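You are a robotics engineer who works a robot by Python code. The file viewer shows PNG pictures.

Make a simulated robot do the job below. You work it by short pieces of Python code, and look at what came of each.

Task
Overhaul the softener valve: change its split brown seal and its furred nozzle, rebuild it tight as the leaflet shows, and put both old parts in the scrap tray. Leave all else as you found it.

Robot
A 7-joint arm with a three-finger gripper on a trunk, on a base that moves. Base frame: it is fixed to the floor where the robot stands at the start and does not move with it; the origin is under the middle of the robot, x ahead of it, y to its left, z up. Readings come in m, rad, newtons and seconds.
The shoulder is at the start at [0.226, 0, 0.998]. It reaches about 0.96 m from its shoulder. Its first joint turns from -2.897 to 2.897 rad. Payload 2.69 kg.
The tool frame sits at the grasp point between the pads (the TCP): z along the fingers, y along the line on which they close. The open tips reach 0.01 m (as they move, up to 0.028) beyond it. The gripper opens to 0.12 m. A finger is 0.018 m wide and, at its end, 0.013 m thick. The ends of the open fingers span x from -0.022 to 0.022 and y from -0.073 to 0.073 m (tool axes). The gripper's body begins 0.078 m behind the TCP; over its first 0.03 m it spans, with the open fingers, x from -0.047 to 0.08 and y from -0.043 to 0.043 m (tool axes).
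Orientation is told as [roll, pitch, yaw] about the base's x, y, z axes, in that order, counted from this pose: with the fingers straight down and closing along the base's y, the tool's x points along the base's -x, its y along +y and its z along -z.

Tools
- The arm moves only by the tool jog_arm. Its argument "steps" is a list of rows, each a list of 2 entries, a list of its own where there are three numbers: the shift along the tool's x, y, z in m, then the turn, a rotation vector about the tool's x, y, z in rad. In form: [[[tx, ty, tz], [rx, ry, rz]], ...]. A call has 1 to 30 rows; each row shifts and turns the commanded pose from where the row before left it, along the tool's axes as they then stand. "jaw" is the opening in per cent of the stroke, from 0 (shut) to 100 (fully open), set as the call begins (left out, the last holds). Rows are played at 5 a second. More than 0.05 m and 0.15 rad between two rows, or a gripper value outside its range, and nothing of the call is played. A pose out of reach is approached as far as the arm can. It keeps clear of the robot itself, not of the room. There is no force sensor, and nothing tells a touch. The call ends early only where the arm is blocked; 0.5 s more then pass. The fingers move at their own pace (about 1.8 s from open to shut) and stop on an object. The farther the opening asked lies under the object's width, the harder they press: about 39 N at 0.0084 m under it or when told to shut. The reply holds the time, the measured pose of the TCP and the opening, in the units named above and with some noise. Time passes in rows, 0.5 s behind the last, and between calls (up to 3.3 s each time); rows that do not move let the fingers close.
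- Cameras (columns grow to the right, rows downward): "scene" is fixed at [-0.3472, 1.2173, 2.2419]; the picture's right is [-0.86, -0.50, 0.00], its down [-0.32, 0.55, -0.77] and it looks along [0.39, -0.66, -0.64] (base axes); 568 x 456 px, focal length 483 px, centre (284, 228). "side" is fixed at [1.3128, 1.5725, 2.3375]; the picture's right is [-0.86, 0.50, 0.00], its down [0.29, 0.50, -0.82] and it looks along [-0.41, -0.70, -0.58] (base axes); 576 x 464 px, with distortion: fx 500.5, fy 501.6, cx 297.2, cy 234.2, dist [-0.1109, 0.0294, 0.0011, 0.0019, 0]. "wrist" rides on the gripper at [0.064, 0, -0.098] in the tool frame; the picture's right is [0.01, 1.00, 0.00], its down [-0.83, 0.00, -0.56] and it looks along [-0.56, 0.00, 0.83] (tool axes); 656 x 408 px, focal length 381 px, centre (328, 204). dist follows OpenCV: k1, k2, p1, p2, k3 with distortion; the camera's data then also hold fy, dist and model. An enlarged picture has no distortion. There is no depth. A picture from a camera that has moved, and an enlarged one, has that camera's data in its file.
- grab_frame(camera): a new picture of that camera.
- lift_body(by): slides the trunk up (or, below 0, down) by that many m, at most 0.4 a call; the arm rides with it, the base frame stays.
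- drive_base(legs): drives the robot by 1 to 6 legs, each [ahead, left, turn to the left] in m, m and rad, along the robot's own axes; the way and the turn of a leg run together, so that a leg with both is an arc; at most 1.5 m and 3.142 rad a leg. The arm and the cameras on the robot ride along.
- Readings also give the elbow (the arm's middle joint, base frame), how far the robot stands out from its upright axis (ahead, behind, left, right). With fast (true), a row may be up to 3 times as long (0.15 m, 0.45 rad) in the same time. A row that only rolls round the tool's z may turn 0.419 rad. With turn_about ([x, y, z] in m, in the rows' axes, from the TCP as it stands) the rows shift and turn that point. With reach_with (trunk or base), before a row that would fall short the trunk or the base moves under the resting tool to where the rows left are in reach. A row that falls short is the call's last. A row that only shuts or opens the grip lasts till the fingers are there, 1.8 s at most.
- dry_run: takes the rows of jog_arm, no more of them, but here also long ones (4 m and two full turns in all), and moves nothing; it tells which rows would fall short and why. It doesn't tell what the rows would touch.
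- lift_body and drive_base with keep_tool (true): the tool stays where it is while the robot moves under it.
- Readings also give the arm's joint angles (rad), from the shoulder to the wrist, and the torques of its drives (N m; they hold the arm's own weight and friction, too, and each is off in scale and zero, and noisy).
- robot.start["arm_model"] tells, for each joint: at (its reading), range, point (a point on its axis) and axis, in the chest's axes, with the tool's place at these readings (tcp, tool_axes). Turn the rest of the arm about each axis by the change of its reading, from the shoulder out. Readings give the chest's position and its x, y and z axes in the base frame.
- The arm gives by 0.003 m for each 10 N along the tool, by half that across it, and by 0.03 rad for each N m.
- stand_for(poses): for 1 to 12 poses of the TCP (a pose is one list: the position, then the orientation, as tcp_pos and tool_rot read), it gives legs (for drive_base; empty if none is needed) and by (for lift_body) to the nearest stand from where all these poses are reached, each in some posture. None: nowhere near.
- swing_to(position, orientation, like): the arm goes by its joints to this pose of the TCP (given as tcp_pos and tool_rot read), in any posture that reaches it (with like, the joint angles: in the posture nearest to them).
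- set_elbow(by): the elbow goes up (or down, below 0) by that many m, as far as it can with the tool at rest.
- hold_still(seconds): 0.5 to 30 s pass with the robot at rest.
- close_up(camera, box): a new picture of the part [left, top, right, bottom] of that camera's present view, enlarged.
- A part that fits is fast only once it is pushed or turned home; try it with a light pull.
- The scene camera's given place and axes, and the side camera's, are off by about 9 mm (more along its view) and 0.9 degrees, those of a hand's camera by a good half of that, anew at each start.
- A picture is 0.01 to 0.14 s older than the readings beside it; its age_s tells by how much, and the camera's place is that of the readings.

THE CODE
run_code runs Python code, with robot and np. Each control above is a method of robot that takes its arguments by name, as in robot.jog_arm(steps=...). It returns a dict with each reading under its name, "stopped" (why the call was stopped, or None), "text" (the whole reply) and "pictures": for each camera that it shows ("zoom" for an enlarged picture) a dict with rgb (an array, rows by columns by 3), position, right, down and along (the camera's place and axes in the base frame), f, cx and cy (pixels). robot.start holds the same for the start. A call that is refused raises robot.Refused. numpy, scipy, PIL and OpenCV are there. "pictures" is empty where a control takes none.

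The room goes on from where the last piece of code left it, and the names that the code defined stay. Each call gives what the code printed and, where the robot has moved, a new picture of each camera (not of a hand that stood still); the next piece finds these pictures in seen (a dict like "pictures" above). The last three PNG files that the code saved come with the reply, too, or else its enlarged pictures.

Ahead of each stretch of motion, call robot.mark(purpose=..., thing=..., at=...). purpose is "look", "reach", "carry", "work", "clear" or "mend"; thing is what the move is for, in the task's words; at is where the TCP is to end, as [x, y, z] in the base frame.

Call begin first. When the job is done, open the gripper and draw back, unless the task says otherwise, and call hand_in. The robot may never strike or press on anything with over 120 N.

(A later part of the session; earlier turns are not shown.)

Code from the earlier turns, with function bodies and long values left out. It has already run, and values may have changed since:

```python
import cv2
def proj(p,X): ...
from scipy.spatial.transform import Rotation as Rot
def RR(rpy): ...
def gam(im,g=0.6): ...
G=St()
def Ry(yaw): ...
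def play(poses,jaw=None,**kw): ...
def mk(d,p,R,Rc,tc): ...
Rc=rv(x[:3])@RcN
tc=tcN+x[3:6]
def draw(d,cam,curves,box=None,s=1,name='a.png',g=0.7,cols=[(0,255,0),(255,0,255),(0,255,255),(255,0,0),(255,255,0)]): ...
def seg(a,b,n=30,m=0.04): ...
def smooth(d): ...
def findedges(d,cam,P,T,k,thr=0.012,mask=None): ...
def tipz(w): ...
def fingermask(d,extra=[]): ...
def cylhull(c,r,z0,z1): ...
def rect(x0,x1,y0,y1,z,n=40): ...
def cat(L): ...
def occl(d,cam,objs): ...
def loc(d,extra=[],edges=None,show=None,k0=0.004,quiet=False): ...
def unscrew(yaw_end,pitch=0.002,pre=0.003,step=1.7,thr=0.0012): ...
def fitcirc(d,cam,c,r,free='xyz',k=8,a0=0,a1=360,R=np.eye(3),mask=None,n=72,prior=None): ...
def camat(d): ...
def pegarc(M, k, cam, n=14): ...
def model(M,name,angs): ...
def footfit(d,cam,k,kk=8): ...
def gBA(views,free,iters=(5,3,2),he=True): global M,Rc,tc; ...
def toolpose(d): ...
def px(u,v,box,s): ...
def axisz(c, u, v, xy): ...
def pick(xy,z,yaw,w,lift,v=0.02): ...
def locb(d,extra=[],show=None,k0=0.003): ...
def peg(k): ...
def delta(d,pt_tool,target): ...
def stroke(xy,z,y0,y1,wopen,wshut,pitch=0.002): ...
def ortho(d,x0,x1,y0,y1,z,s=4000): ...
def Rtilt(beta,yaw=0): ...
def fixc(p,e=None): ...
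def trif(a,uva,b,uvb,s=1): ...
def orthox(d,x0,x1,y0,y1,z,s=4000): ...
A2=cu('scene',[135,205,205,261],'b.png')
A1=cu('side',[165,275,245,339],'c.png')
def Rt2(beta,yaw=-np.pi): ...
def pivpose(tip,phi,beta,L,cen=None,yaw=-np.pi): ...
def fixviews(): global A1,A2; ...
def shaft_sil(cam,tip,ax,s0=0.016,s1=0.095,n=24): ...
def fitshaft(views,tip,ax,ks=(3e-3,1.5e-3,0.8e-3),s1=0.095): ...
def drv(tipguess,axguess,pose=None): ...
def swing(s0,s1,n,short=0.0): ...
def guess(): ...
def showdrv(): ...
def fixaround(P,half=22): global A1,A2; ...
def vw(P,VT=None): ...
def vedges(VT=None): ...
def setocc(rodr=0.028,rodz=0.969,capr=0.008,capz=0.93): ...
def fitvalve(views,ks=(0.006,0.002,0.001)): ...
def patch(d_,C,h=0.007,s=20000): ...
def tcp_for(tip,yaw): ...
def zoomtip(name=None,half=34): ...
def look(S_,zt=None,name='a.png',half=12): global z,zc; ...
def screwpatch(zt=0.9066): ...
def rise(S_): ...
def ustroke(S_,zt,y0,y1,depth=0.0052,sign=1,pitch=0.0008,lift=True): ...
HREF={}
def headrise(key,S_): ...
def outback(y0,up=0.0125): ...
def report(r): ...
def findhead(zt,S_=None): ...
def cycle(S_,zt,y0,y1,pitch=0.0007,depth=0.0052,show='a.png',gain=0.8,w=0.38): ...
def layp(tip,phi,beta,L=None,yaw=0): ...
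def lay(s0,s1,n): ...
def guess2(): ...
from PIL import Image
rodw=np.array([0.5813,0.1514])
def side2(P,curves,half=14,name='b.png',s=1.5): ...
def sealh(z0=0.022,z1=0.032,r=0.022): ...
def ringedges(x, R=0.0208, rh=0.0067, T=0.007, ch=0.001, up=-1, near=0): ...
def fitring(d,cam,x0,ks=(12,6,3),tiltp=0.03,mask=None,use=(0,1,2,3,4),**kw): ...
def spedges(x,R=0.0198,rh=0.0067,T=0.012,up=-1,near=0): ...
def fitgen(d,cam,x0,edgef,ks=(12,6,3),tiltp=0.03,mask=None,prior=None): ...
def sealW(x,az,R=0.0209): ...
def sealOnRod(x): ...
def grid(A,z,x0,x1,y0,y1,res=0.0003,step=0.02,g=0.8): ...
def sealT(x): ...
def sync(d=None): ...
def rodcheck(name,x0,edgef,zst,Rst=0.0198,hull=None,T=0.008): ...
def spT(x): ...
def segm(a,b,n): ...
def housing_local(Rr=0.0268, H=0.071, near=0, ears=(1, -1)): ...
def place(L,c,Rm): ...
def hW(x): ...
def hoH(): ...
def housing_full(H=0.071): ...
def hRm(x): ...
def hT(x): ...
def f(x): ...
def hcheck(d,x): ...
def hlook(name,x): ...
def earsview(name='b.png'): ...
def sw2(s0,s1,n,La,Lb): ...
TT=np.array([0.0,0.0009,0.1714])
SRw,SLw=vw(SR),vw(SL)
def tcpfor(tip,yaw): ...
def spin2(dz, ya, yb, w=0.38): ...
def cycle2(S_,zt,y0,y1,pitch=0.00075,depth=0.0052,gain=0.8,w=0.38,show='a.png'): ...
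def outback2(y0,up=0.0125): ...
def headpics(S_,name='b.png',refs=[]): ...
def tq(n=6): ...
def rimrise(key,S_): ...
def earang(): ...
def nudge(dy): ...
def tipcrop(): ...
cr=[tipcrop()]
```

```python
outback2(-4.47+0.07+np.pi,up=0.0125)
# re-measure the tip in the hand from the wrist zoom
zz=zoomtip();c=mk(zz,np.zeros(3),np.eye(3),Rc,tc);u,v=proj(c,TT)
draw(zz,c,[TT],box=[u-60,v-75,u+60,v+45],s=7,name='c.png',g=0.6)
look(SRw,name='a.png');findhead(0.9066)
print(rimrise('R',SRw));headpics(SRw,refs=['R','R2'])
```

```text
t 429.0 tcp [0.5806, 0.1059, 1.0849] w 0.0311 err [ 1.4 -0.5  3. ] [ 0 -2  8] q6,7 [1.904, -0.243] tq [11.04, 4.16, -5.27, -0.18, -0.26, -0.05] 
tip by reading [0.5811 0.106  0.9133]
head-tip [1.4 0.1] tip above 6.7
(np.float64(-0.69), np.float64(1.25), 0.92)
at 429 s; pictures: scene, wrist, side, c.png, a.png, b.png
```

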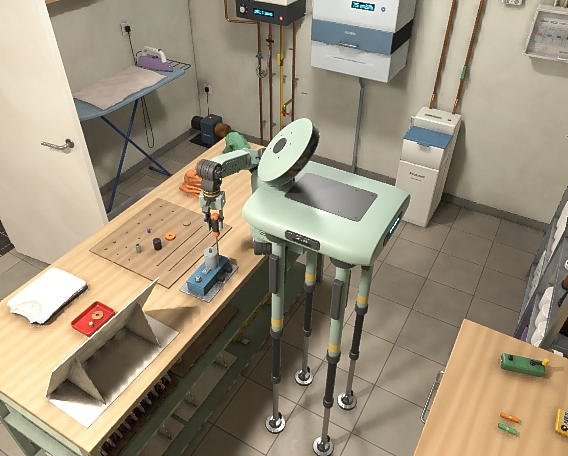

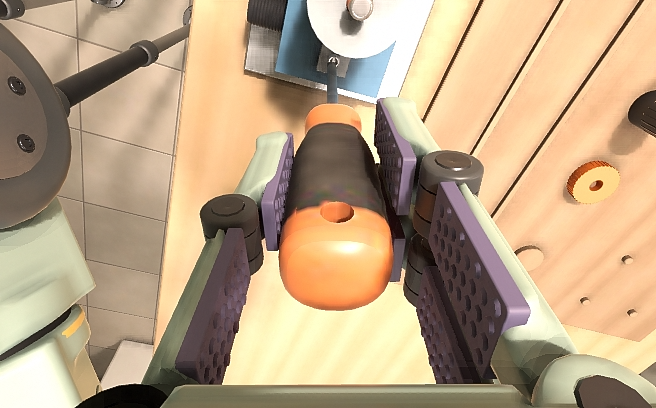

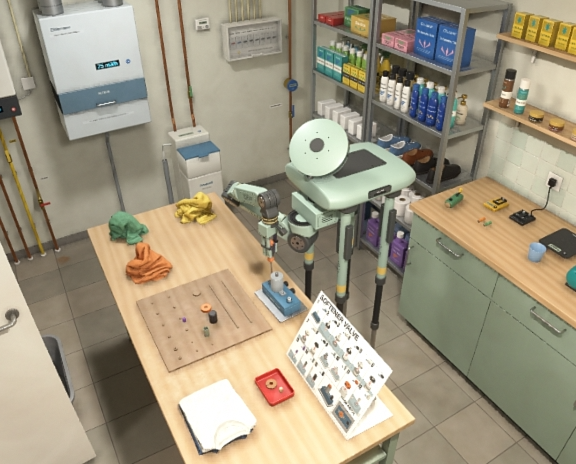

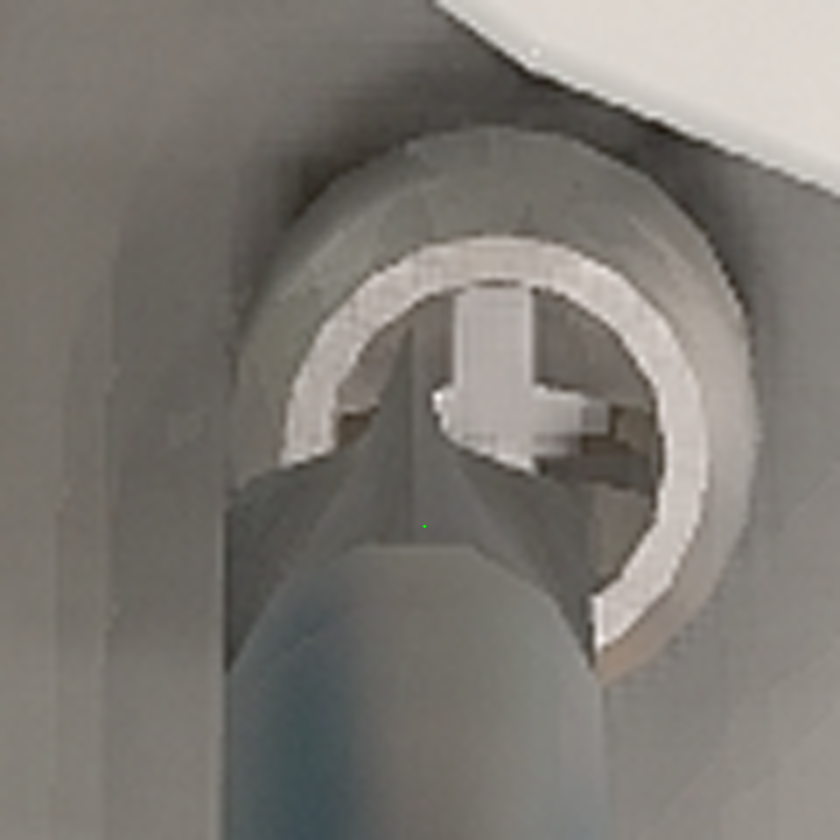

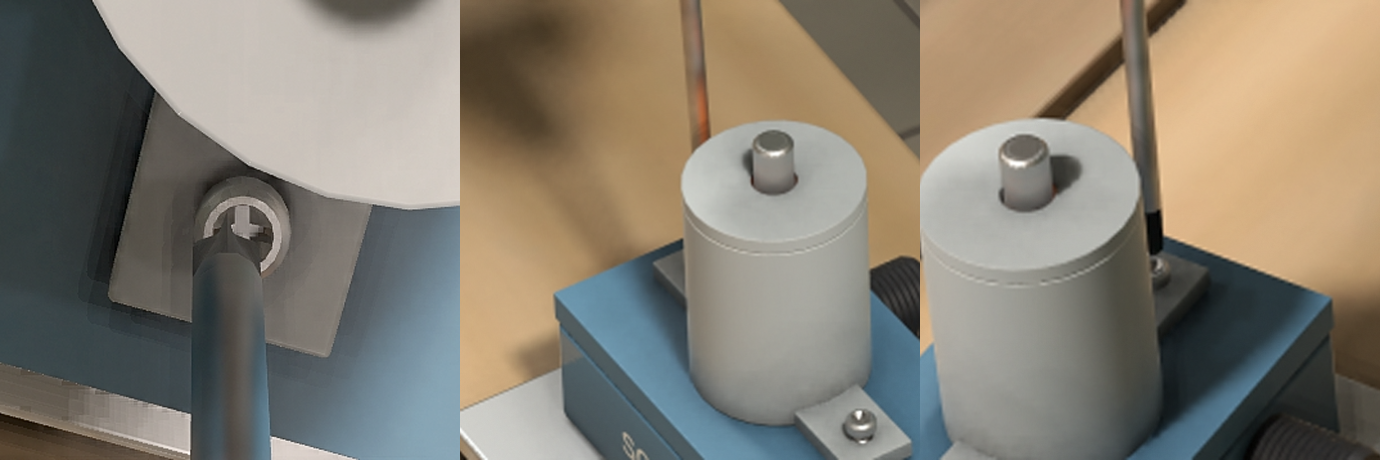

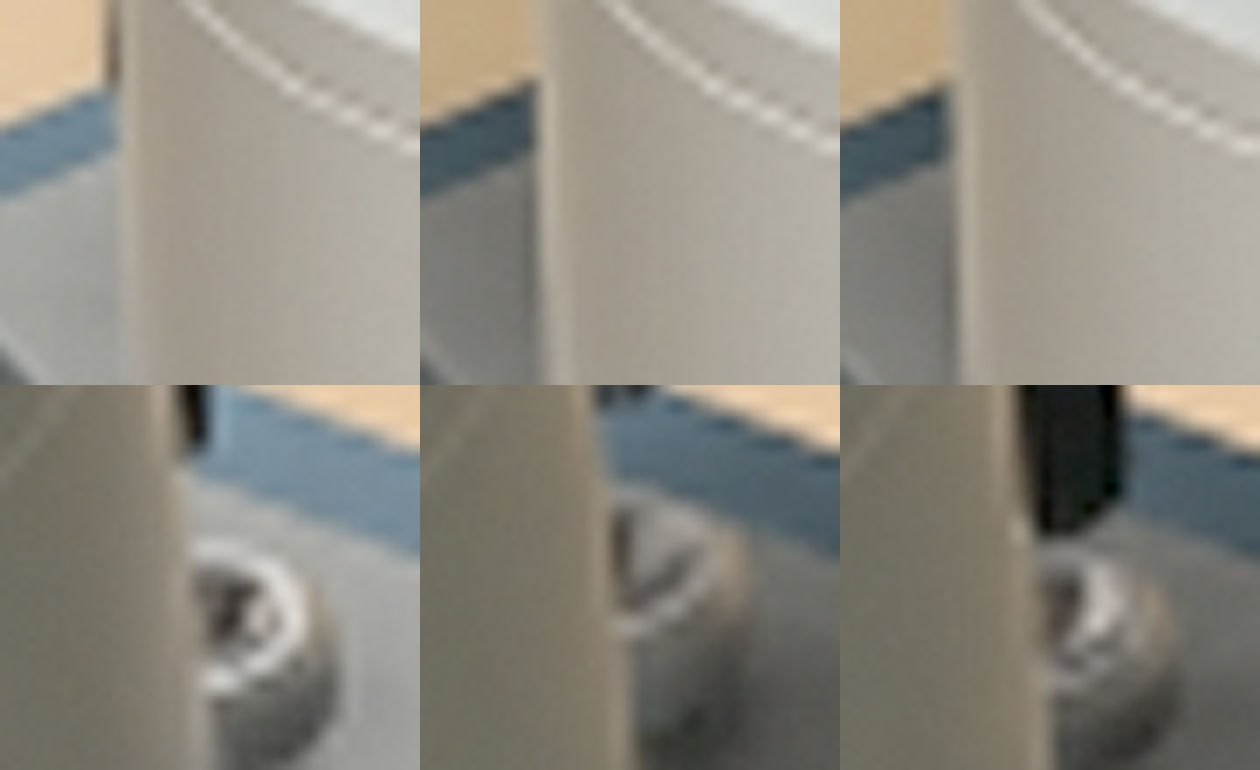

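```python
TT=np.array([0.0015,0.0006,0.1714]);TTxy=np.array([TT[0],TT[1],0])
ya=G.yaw
r=cycle2(SRw,0.9066,ya,ya-0.25,pitch=0.0,depth=0.0062,show='c.png',w=0.33)
cr=[tipcrop()]
for i in range(5):
    er=Rot.from_matrix(RR(r['tool_rot'])@G.R.T).as_rotvec()[2]
    if r['joint torques'][6]>0.35 or er>0.028 or r['stopped']: break
    r=nudge(-0.18);print('  yaw',round(G.yaw,2));cr.append(tipcrop())
while len(cr)<6: cr.append(cr[0]*0)
Image.fromarray(np.vstack([np.hstack(cr[:3]),np.hstack(cr[3:])])).save('c.png')
look(SRw,name='a.png');findhead(0.9066)
```

```text
tip by reading [0.5804 0.1073 0.9133]
head-tip [ 2.2 -1.2] tip above 6.7
t 430.8 tcp [0.582, 0.1061, 1.0757] w 0.0311 err [1.4 0.6 6.7] [-3 -5 11] q6,7 [1.84, -0.068] tq [9.9, 2.87, -3.7, 0.1, -0.46, 0.18] 
t 431.4 tcp [0.5815, 0.106, 1.0757] w 0.0311 err [1.2 0.3 6.7] [ 1 -6 14] q6,7 [1.801, 0.056] tq [10.15, 2.24, -4.05, 0.18, -0.03, 0.14] 
  yaw -1.69
t 431.9 tcp [0.5808, 0.1054, 1.0748] w 0.0311 err [ 0.8 -0.4  5.9] [ 1 -8 19] q6,7 [1.765, 0.18] tq [9.84, 2.43, -3.95, 0.36, -0.04, 0.22] 
  yaw -1.87
t 432.4 tcp [0.5809, 0.1054, 1.0748] w 0.0311 err [ 1.1 -0.6  5.9] [-2 -2 17] q6,7 [1.756, 0.351] tq [9.93, 2.45, -4.04, 0.06, -0.19, 0.19] 
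  yaw -2.05
t 433.1 tcp [0.581, 0.1051, 1.0745] w 0.0311 err [ 1.3 -1.2  5.6] [-5 -4 14] q6,7 [1.761, 0.538] tq [9.69, 2.53, -4.0, 0.29, -0.47, 0.22] 
  yaw -2.23
t 433.7 tcp [0.5809, 0.1047, 1.0745] w 0.0311 err [ 1.4 -1.8  5.6] [-2 -4 17] q6,7 [1.758, 0.716] tq [9.31, 2.7, -4.12, -0.1, -0.54, 0.13] 
  yaw -2.41
tip by reading [0.5827 0.1057 0.9035]
head-tip [1.1 0.8] tip above -3.1
at 434 s; pictures: scene, wrist, side, c.png, a.png
```

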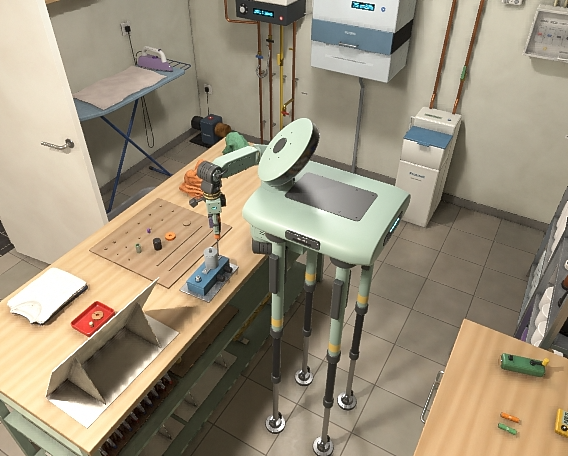

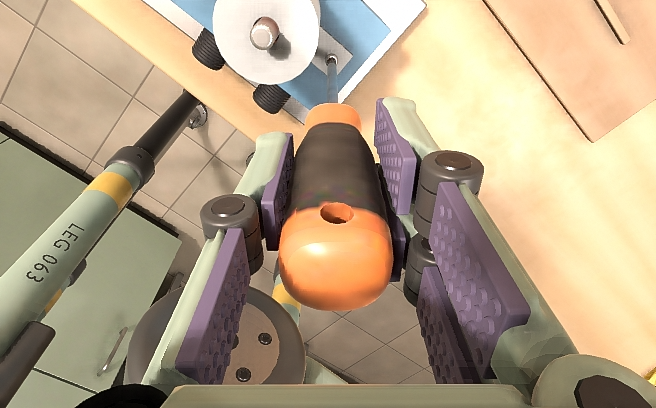

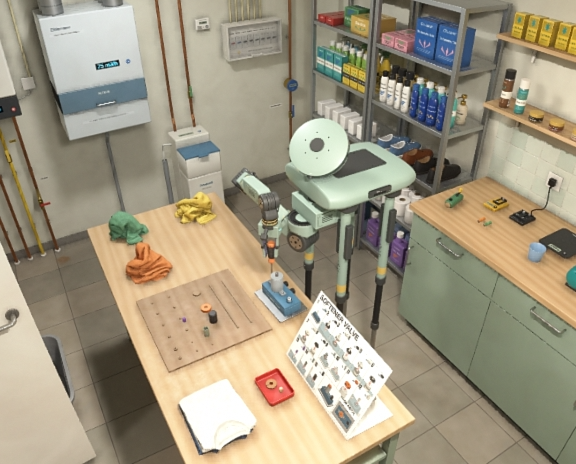

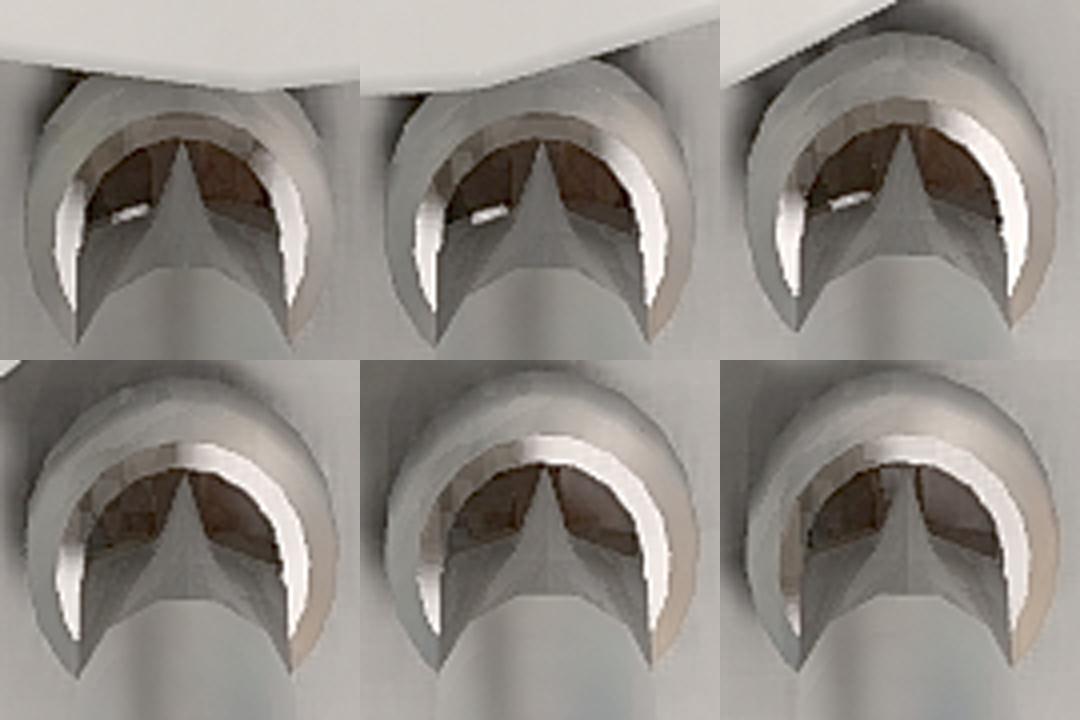

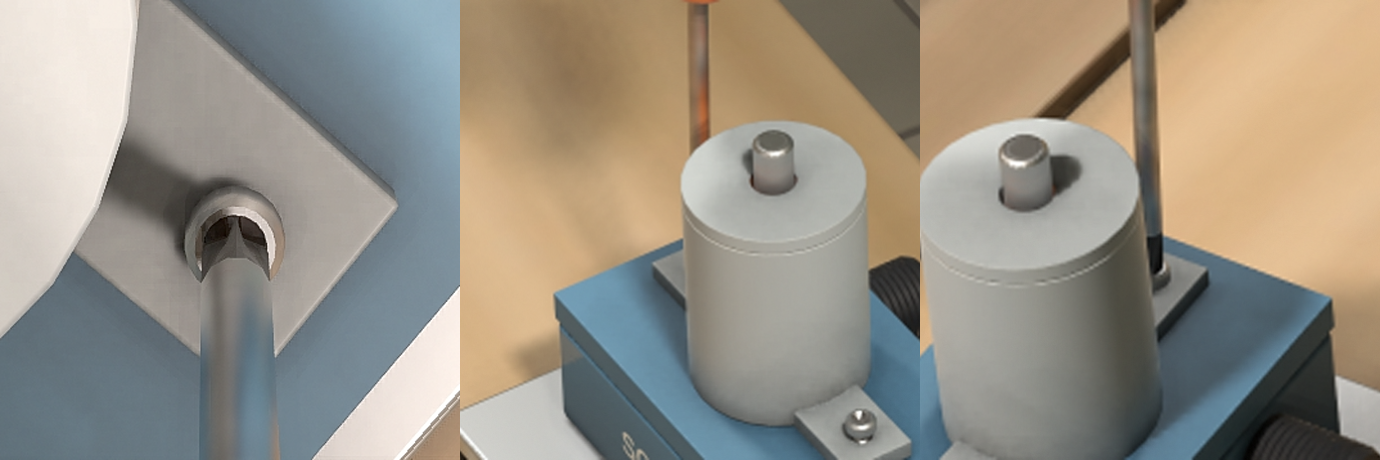

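```python
for l in G.log:
    if 140<l['time_s']<175: print(l['time_s'],np.round(l['tool_rot'],3),l['joint torques'][6],end=' | ')
print()
q=[l['joint torques'][6] for l in G.log if 272<l['time_s']<420];print(np.mean(q),np.std(q))
headpics(SLw,refs=['L0','L'],name='a.png')
headrise('L0',SLw);headrise('L',SLw)
```

```text
141.0 [ 0.004 -0.006 -3.091] -0.01 | 142.1 [-0.005 -0.009 -3.092] -0.07 | 144.1 [ 0.002  0.008 -1.504] -0.04 | 146.6 [ 0.008 -0.009  0.995] -0.11 | 147.4 [0.    0.003 1.005] -0.02 | 150.5 [ 0.    -0.002  2.569] -0.13 | 151.4 [-0.004 -0.003  2.573] -0.03 | 154.8 [ 0.005 -0.001  1.002] -0.09 | 155.9 [-0.003 -0.003  1.004] 0.01 | 158.9 [0.002 0.    2.573] -0.12 | 162.9 [ 0.007 -0.004  0.996] -0.11 | 166.6 [-0.003  0.003  2.573] -0.03 | 170.7 [0.001 0.001 0.999] -0.11 | 171.7 [0.001 0.001 1.   ] 0.01 | 174.7 [ 0.001 -0.005  2.576] 0.02 | 
-0.04083333333333334 0.038551398385276735
rise mm [(np.float64(1.94), np.float64(-0.5), 0.79), (np.float64(1.78), np.float64(1.0), 0.81)]
rise mm [(np.float64(-0.1), np.float64(0.0), 0.99), (np.float64(-0.08), np.float64(-0.2), 0.99)]
at 434 s; pictures: a.png
```

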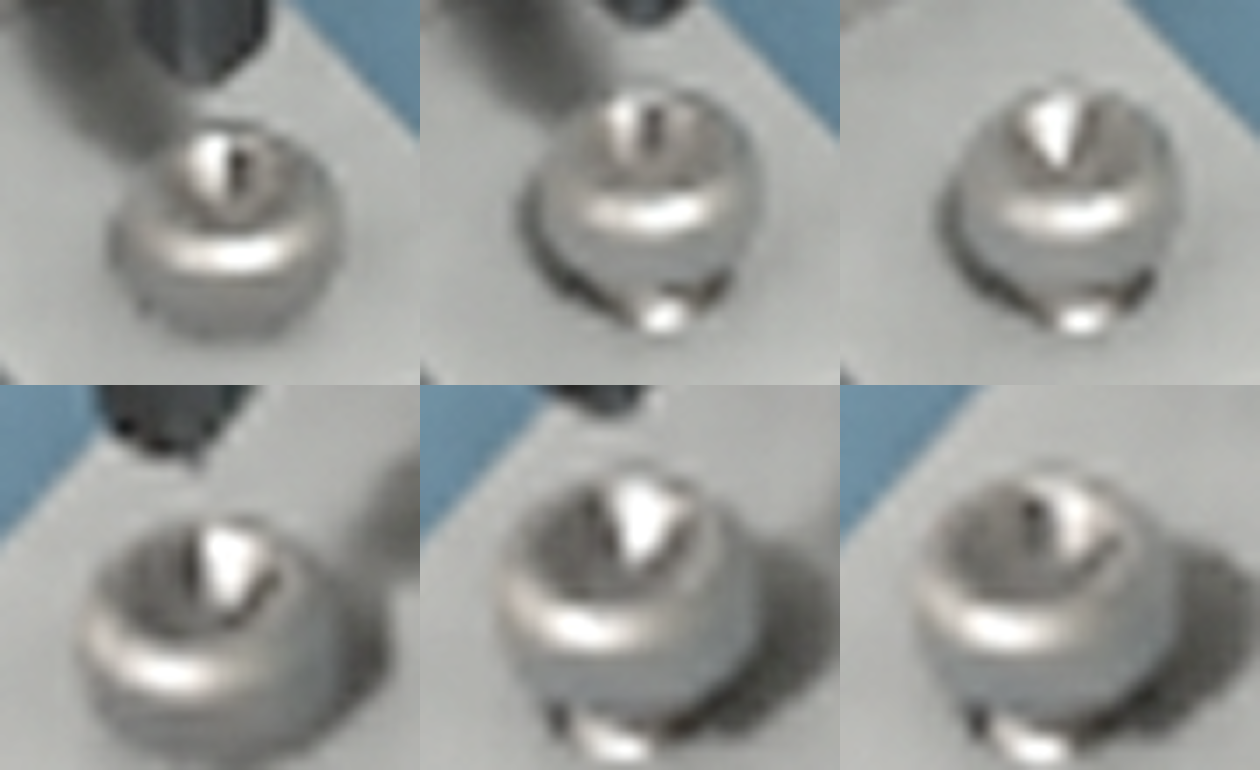

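```python
cr=[tipcrop()]
for i in range(5):
    r=nudge(-0.28);print('  yaw',round(G.yaw,2));cr.append(tipcrop())
    er=Rot.from_matrix(RR(r['tool_rot'])@G.R.T).as_rotvec()[2]
    if r['joint torques'][6]>0.36 or er>0.03 or r['stopped']: break
while len(cr)<6: cr.append(cr[0]*0)
Image.fromarray(np.vstack([np.hstack(cr[:3]),np.hstack(cr[3:])])).save('c.png')
look(SRw,name='a.png');findhead(0.9066)
print(rimrise('R',SRw));headpics(SRw,refs=['R','R2'])
```

```text
t 434.6 tcp [0.5807, 0.1056, 1.0745] w 0.0311 err [ 1.3 -1.4  5.7] [-3 -1 14] q6,7 [1.737, 0.969] tq [9.18, 2.85, -4.5, 0.39, -0.25, 0.21] 
  yaw -2.69
t 435.4 tcp [0.5801, 0.1072, 1.0749] w 0.0311 err [ 0.6 -0.2  6.1] [-2 -6 20] q6,7 [1.754, 1.274] tq [9.65, 2.28, -3.97, -0.33, -0.24, 0.33] 
  yaw -2.97
t 436.0 tcp [0.5805, 0.1081, 1.0756] w 0.0311 err [0.9 0.3 6.8] [ 0 -1 21] q6,7 [1.752, 1.548] tq [9.92, 2.91, -4.74, -0.21, -0.33, 0.44] 
  yaw -3.25
tip by reading [0.5818 0.1073 0.9038]
head-tip [2.  0.1] tip above -2.8
(np.float64(-0.04), np.float64(0.375), 1.0)
at 436 s; pictures: scene, wrist, side, c.png, a.png, b.png
```

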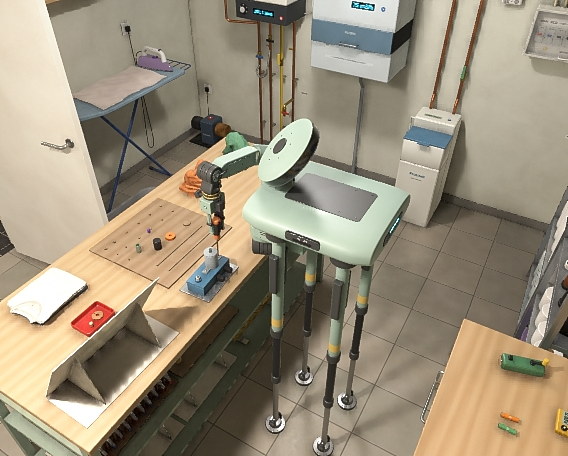

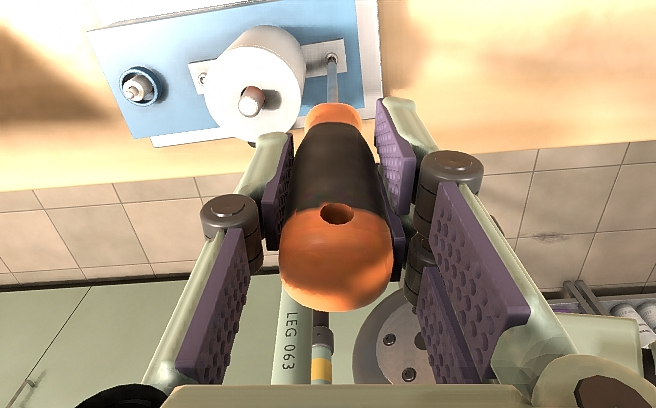

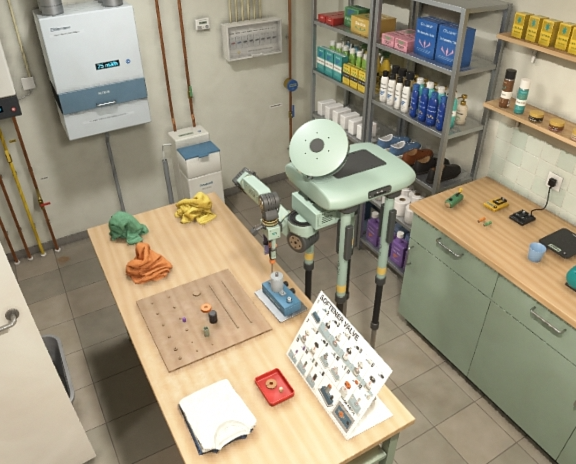

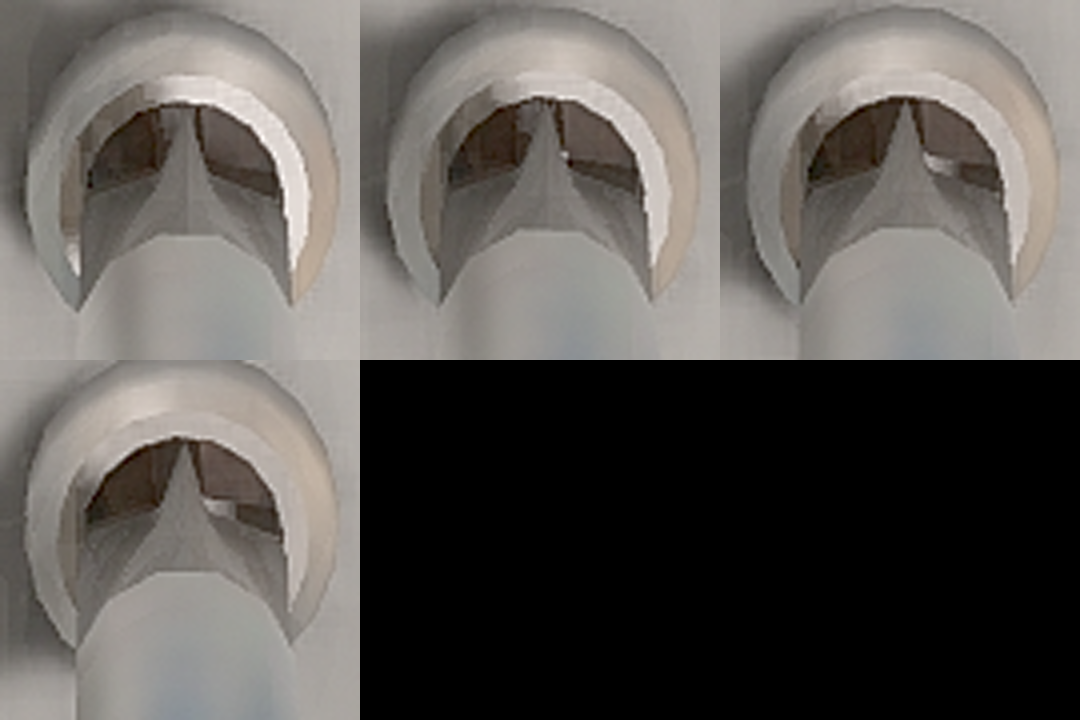

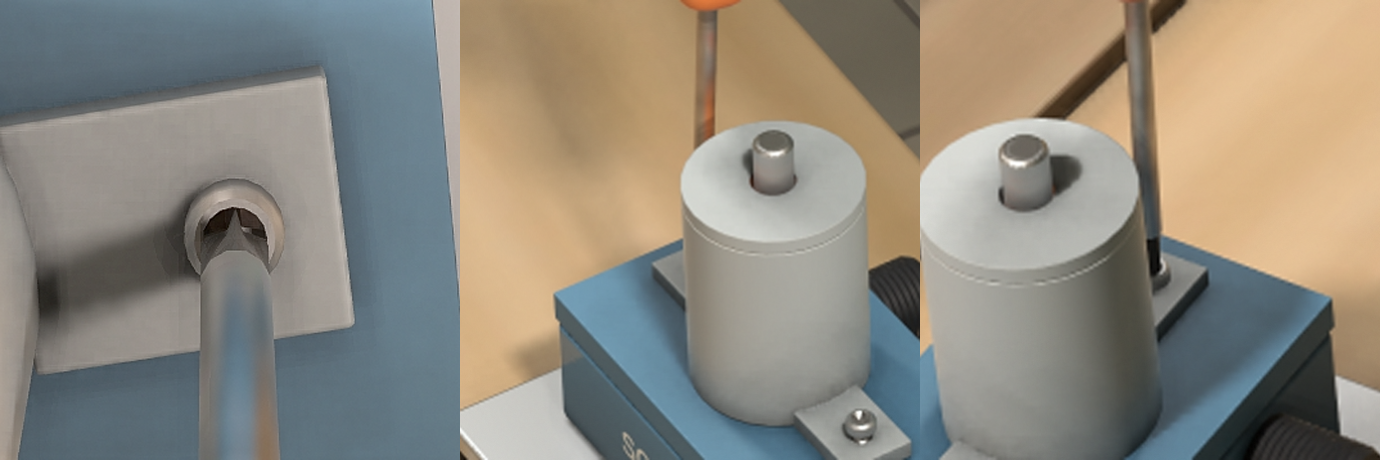

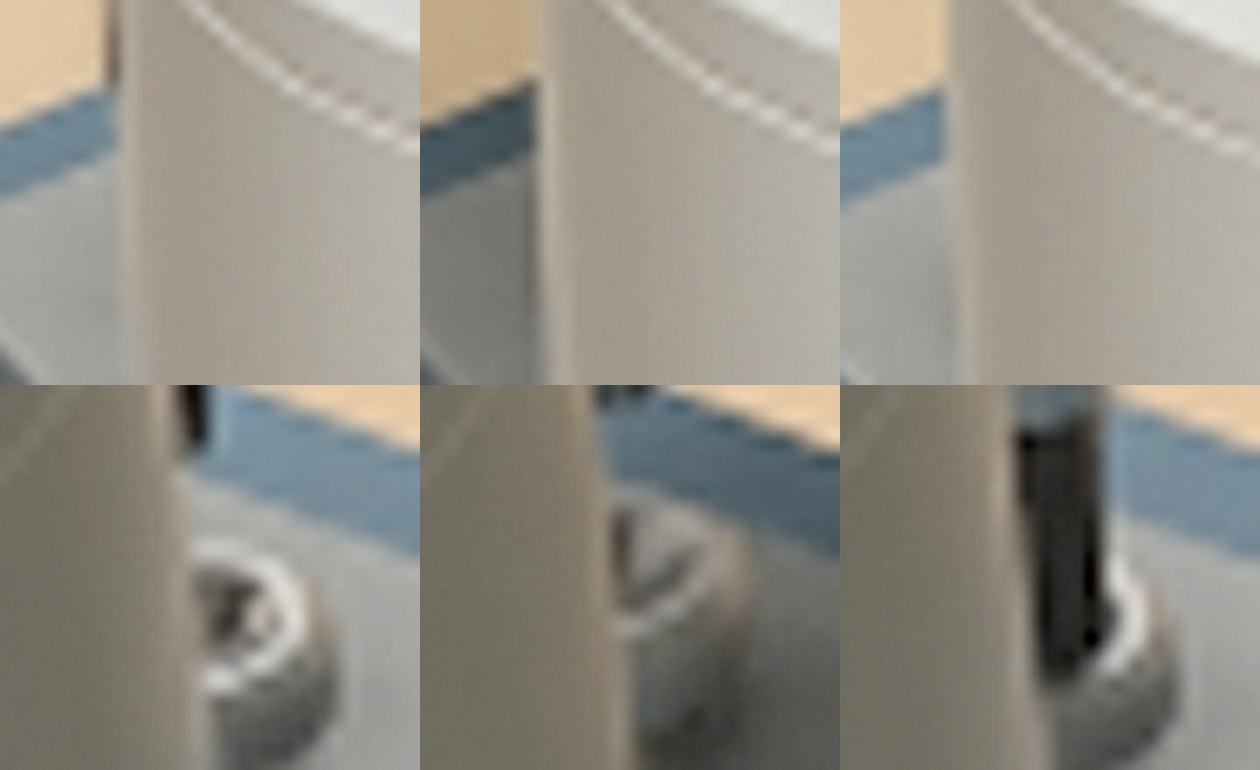

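```python
TT=np.array([0.003,0.0006,0.1714]);TTxy=np.array([TT[0],TT[1],0])
G.p=G.p+[0.001,0,0.003]
def arcpath(n):
    tip0=G.p+G.R@TT;ya=G.yaw;yb=0.70
    ps_=[(G.p+[0,0,0.0125*s],G.R) for s in(0.45,0.85,1)]
    a0=np.arctan2(*(SRw[:2]-rodw)[::-1]);a1=np.arctan2(*(SLw[:2]-rodw)[::-1])
    sp=np.ones(n);sp[0]=.6;sp[-1]=.4;S_=np.cumsum(sp)/sp.sum();d0=tip0[:2]-(rodw+0.045*np.array([np.cos(a0),np.sin(a0)]))
    for s in S_:
        a=a0+(a1-a0)*s;r_=0.045+0.003*np.sin(np.pi*s);y=ya+(yb-ya)*s
        tp=np.r_[rodw+r_*np.array([np.cos(a),np.sin(a)])+d0*(1-s),tip0[2]+0.0125+(0.9185-tip0[2]-0.0125)*s+0.008*np.sin(np.pi*s)]
        ps_.append((tp-Ry(y)@TT,Ry(y)))
    return ps_
robot.mark(purpose='carry',thing='screwdriver to left housing screw',at=[float(v) for v in tcpfor([*SLw[:2],0.9185],0.70)])
try: play(arcpath(13))
except robot.Refused as ex: print('refused',ex);play(arcpath(29))
G.yaw=0.70
def tipcheck(name='c.png'):
    zz=zoomtip();c=mk(zz,np.zeros(3),np.eye(3),Rc,tc);u,v=proj(c,TT)
    draw(zz,c,[TT],box=[u-60,v-75,u+60,v+45],s=7,name=name,g=0.8)
tipcheck()
G.S=SLw;look(SLw,name='a.png');findhead(0.9096)
headrise('L2',SLw);headpics(SLw,refs=['L0','L'])
```

```text
refused row 4 steps farther than a row can; nothing moved
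t 442.4 tcp [0.5869, 0.1979, 1.0909] w 0.0311 err [-1.7  0.3  0. ] [-10   3  10] q6,7 [1.925, -1.744] tq [11.42, 5.43, -4.79, 0.05, -0.19, -0.01] 
t 443.3 tcp [0.5799, 0.1994, 1.0886] w 0.0311 err [-1.3  1.6 -1.3] [-4  3  9] q6,7 [1.913, -1.929] tq [11.37, 5.07, -5.62, -0.02, -0.1, 0.0] 
tip by reading [0.577  0.1968 0.9174]
head-tip [-0.5 -0.1] tip above 7.8
rise mm [(np.float64(0.0), np.float64(0.0), 1.0), (np.float64(0.0), np.float64(0.0), 1.0)]
at 443 s; pictures: scene, wrist, side, c.png, a.png, b.png
```

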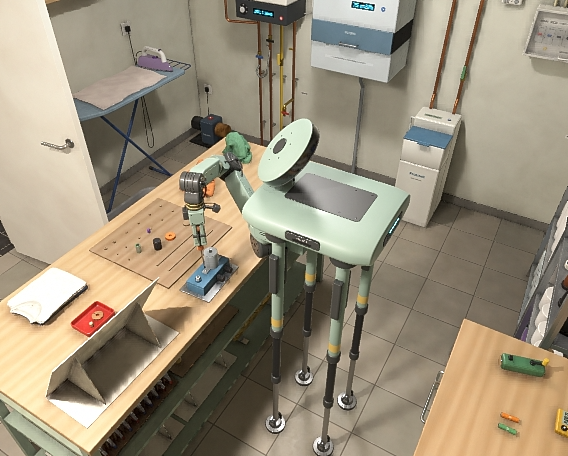

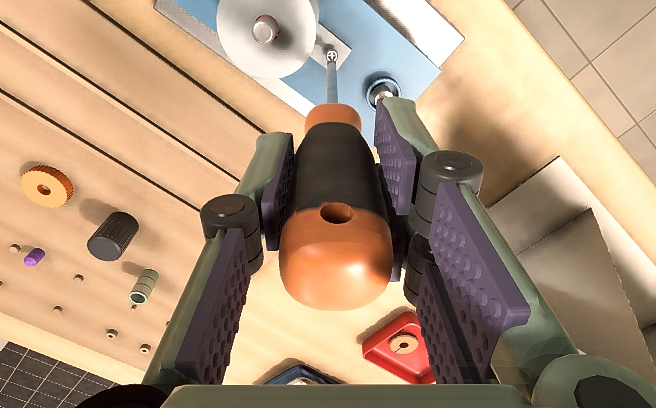

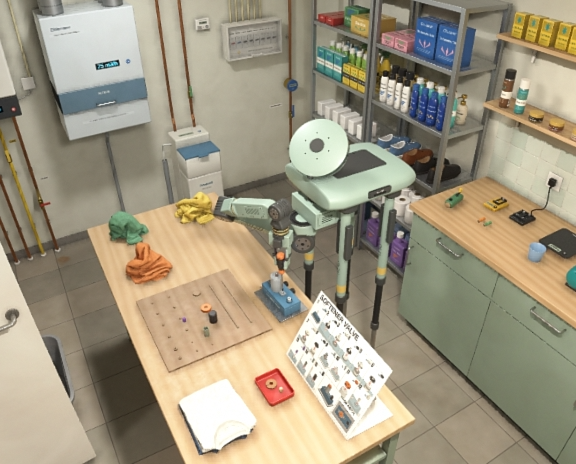

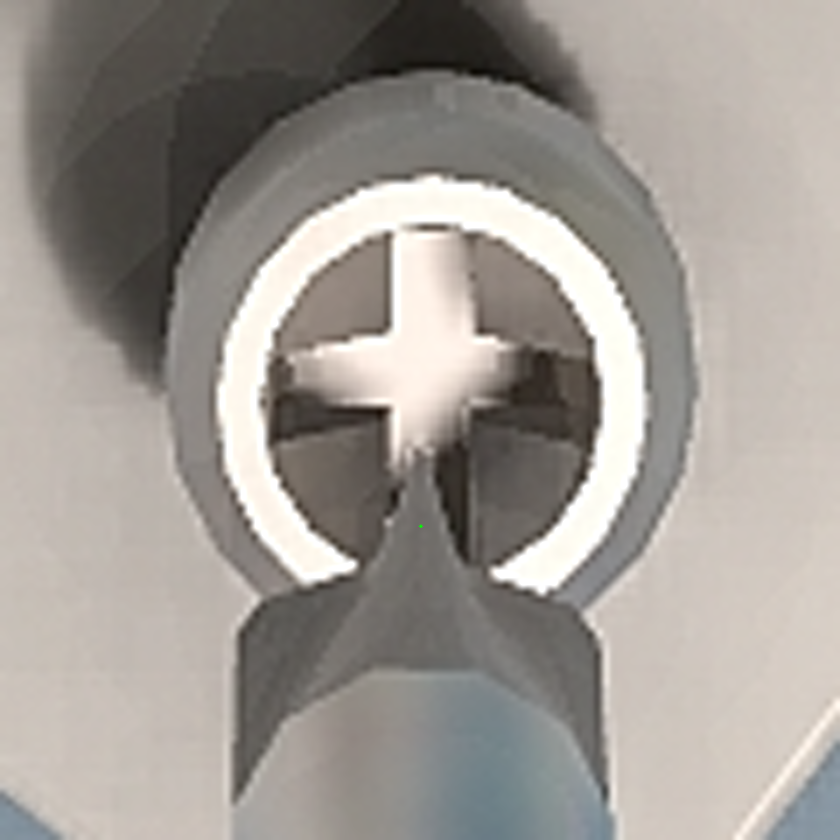

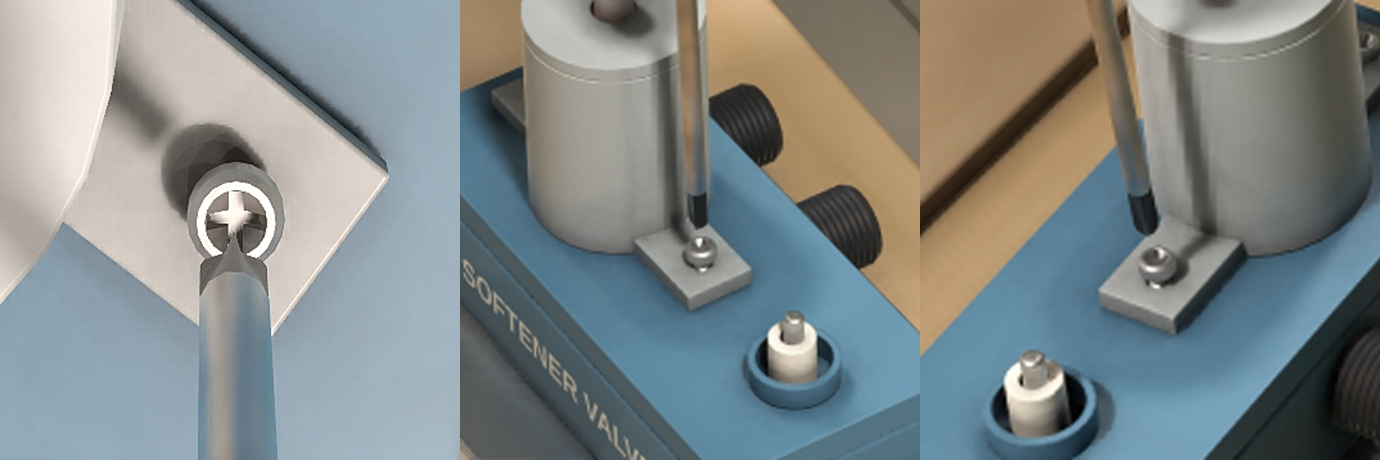

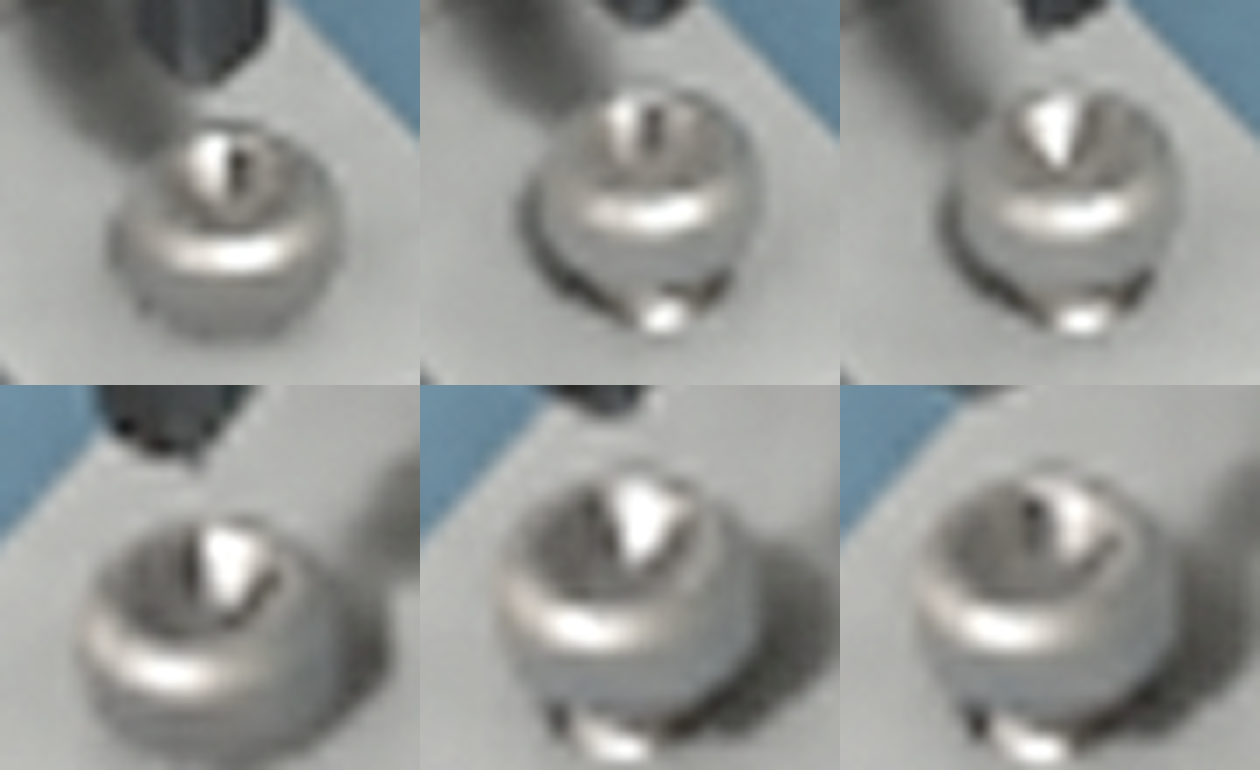

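```python
TT=np.array([0.0024,0.0005,0.1714]);TTxy=np.array([TT[0],TT[1],0])
def playcomp(mkrows):
    global TTxy
    full=np.array([TT[0],TT[1],0])
    for k in (1,0.8,0.6,0.3,0):
        TTxy=full*k
        try: r=play(mkrows());TTxy=full;return r
        except robot.Refused as ex: print('refused',k,ex)
def cycle3(S_,zt,y0,y1,pitch=0.00075,depth=0.0054,gain=0.8,w=0.38,show='c.png'):
    G.S=S_;look(S_,name=show);e,tw=findhead(zt);e=np.clip(e*gain,-0.003,0.003);x_,y_=G.p[:2]+e
    zin=G.p[2]-(tw[2]-zt)-depth;zm=G.p[2]-max(0,min(0.003,tw[2]-zt-0.004))
    ps_=[(np.array([x_,y_,zm]),G.R)]+[(np.array([x_,y_,zm+(zin-zm)*s]),G.R) for s in(0.4,0.8,1)]
    def rows():
        p0=G.p.copy();G.p=np.array([x_,y_,zin]);a=spin2(pitch*(y1-y0)/2/np.pi,y0,y1,w);G.p=p0;return ps_+a
    r=playcomp(rows);G.yaw=y1;return r
def outback3(y0,up=0.0125):
    ps_=[(G.p+[0,0,up*s],G.R) for s in(0.45,0.85,1)]
    def rows():
        p0=G.p.copy();G.p=ps_[-1][0];a=spin2(0,G.yaw,y0,w=0.40);G.p=p0;return ps_+a
    r=playcomp(rows);G.yaw=y0;return r
def drop(key,S_):
    fixaround(np.array(S_)+[0,0,0.004],10);out=[]
    for A,B_ in zip((A1,A2),HREF[key]):
        c=fixc(A);u,v=proj(c,np.array(S_)+[0,0,0.002]);ppm=np.linalg.norm(proj(c,np.array(S_)+[0,0,0.001])-proj(c,S_));rr=int(0.004*c['f']/np.linalg.norm(np.array(S_)-c['position']))
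        u,v=int(u),int(v);T_=smooth(B_).mean(-1)[v-rr//3:v+int(rr*.8),u-rr:u+rr];I=smooth(A).mean(-1)[v-rr//3-6:v+int(rr*.8)+20,u-rr-4:u+rr+4]
        T_=cv2.resize(T_,None,fx=8,fy=8,interpolation=cv2.INTER_CUBIC);I=cv2.resize(I,None,fx=8,fy=8,interpolation=cv2.INTER_CUBIC)
        m=cv2.matchTemplate(I,T_,cv2.TM_CCOEFF_NORMED);j=np.unravel_index(np.argmax(m),m.shape);out.append((round(float((j[0]/8-6)/ppm),2),float(j[1]/8-4),round(float(m.max()),2)))
    print('drop mm',out);return out
robot.mark(purpose='work',thing='left housing screw',at=[float(v) for v in tcpfor([*SLw[:2],0.905],0.70)])
zt=0.9096
for i in range(2):
    r=cycle3(SLw,zt,0.70,0.70-1.5*np.pi);zt-=0.00055
    look(SLw,name='c.png');e,tw=findhead(zt)
    if r['stopped'] or tw[2]-zt>-0.0008: print('not seated');break
    outback3(0.70);drop('L2',SLw)
tipcheck('a.png');headpics(SLw,refs=['L0','L2'])
```

```text
tip by reading [0.5775 0.1972 0.9174]
head-tip [-1.  -0.3] tip above 7.8
t 447.2 tcp [0.5756, 0.1993, 1.0789] w 0.0311 err [-1.5  0.8  2.7] [-1  1  7] q6,7 [1.721, 2.615] tq [9.92, 3.99, -4.81, -0.03, -0.22, 0.0] 
tip by reading [0.5772 0.1972 0.9067]
head-tip [ 0.6 -0.5] tip above -2.4
t 450.9 tcp [0.5789, 0.1968, 1.0901] w 0.0311 err [-1.6 -0.7  1.4] [-1  2  5] q6,7 [1.904, -1.93] tq [11.44, 5.0, -5.17, 0.02, -0.17, -0.08] 
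drop mm [(0.58, 0.0, 0.99), (0.55, 0.0, 0.99)]
tip by reading [0.5773 0.1952 0.9183]
head-tip [0.3 0.8] tip above 9.2
t 454.9 tcp [0.5757, 0.1989, 1.0765] w 0.0311 err [-1.7 -0.3  3. ] [4 2 4] q6,7 [1.717, 2.609] tq [9.14, 3.75, -4.07, -0.24, 0.21, 0.0] 
tip by reading [0.5765 0.1974 0.905 ]
head-tip [ 1.  -0.8] tip above -3.5
t 458.5 tcp [0.5798, 0.1968, 1.0887] w 0.0311 err [-0.9 -1.4  2.7] [ 0 -1  7] q6,7 [1.927, -1.904] tq [12.07, 4.9, -4.88, -0.14, -0.15, 0.0] 
drop mm [(1.22, 0.0, 0.99), (1.14, 0.125, 0.99)]
at 459 s; pictures: scene, wrist, side, c.png, a.png, b.png
```

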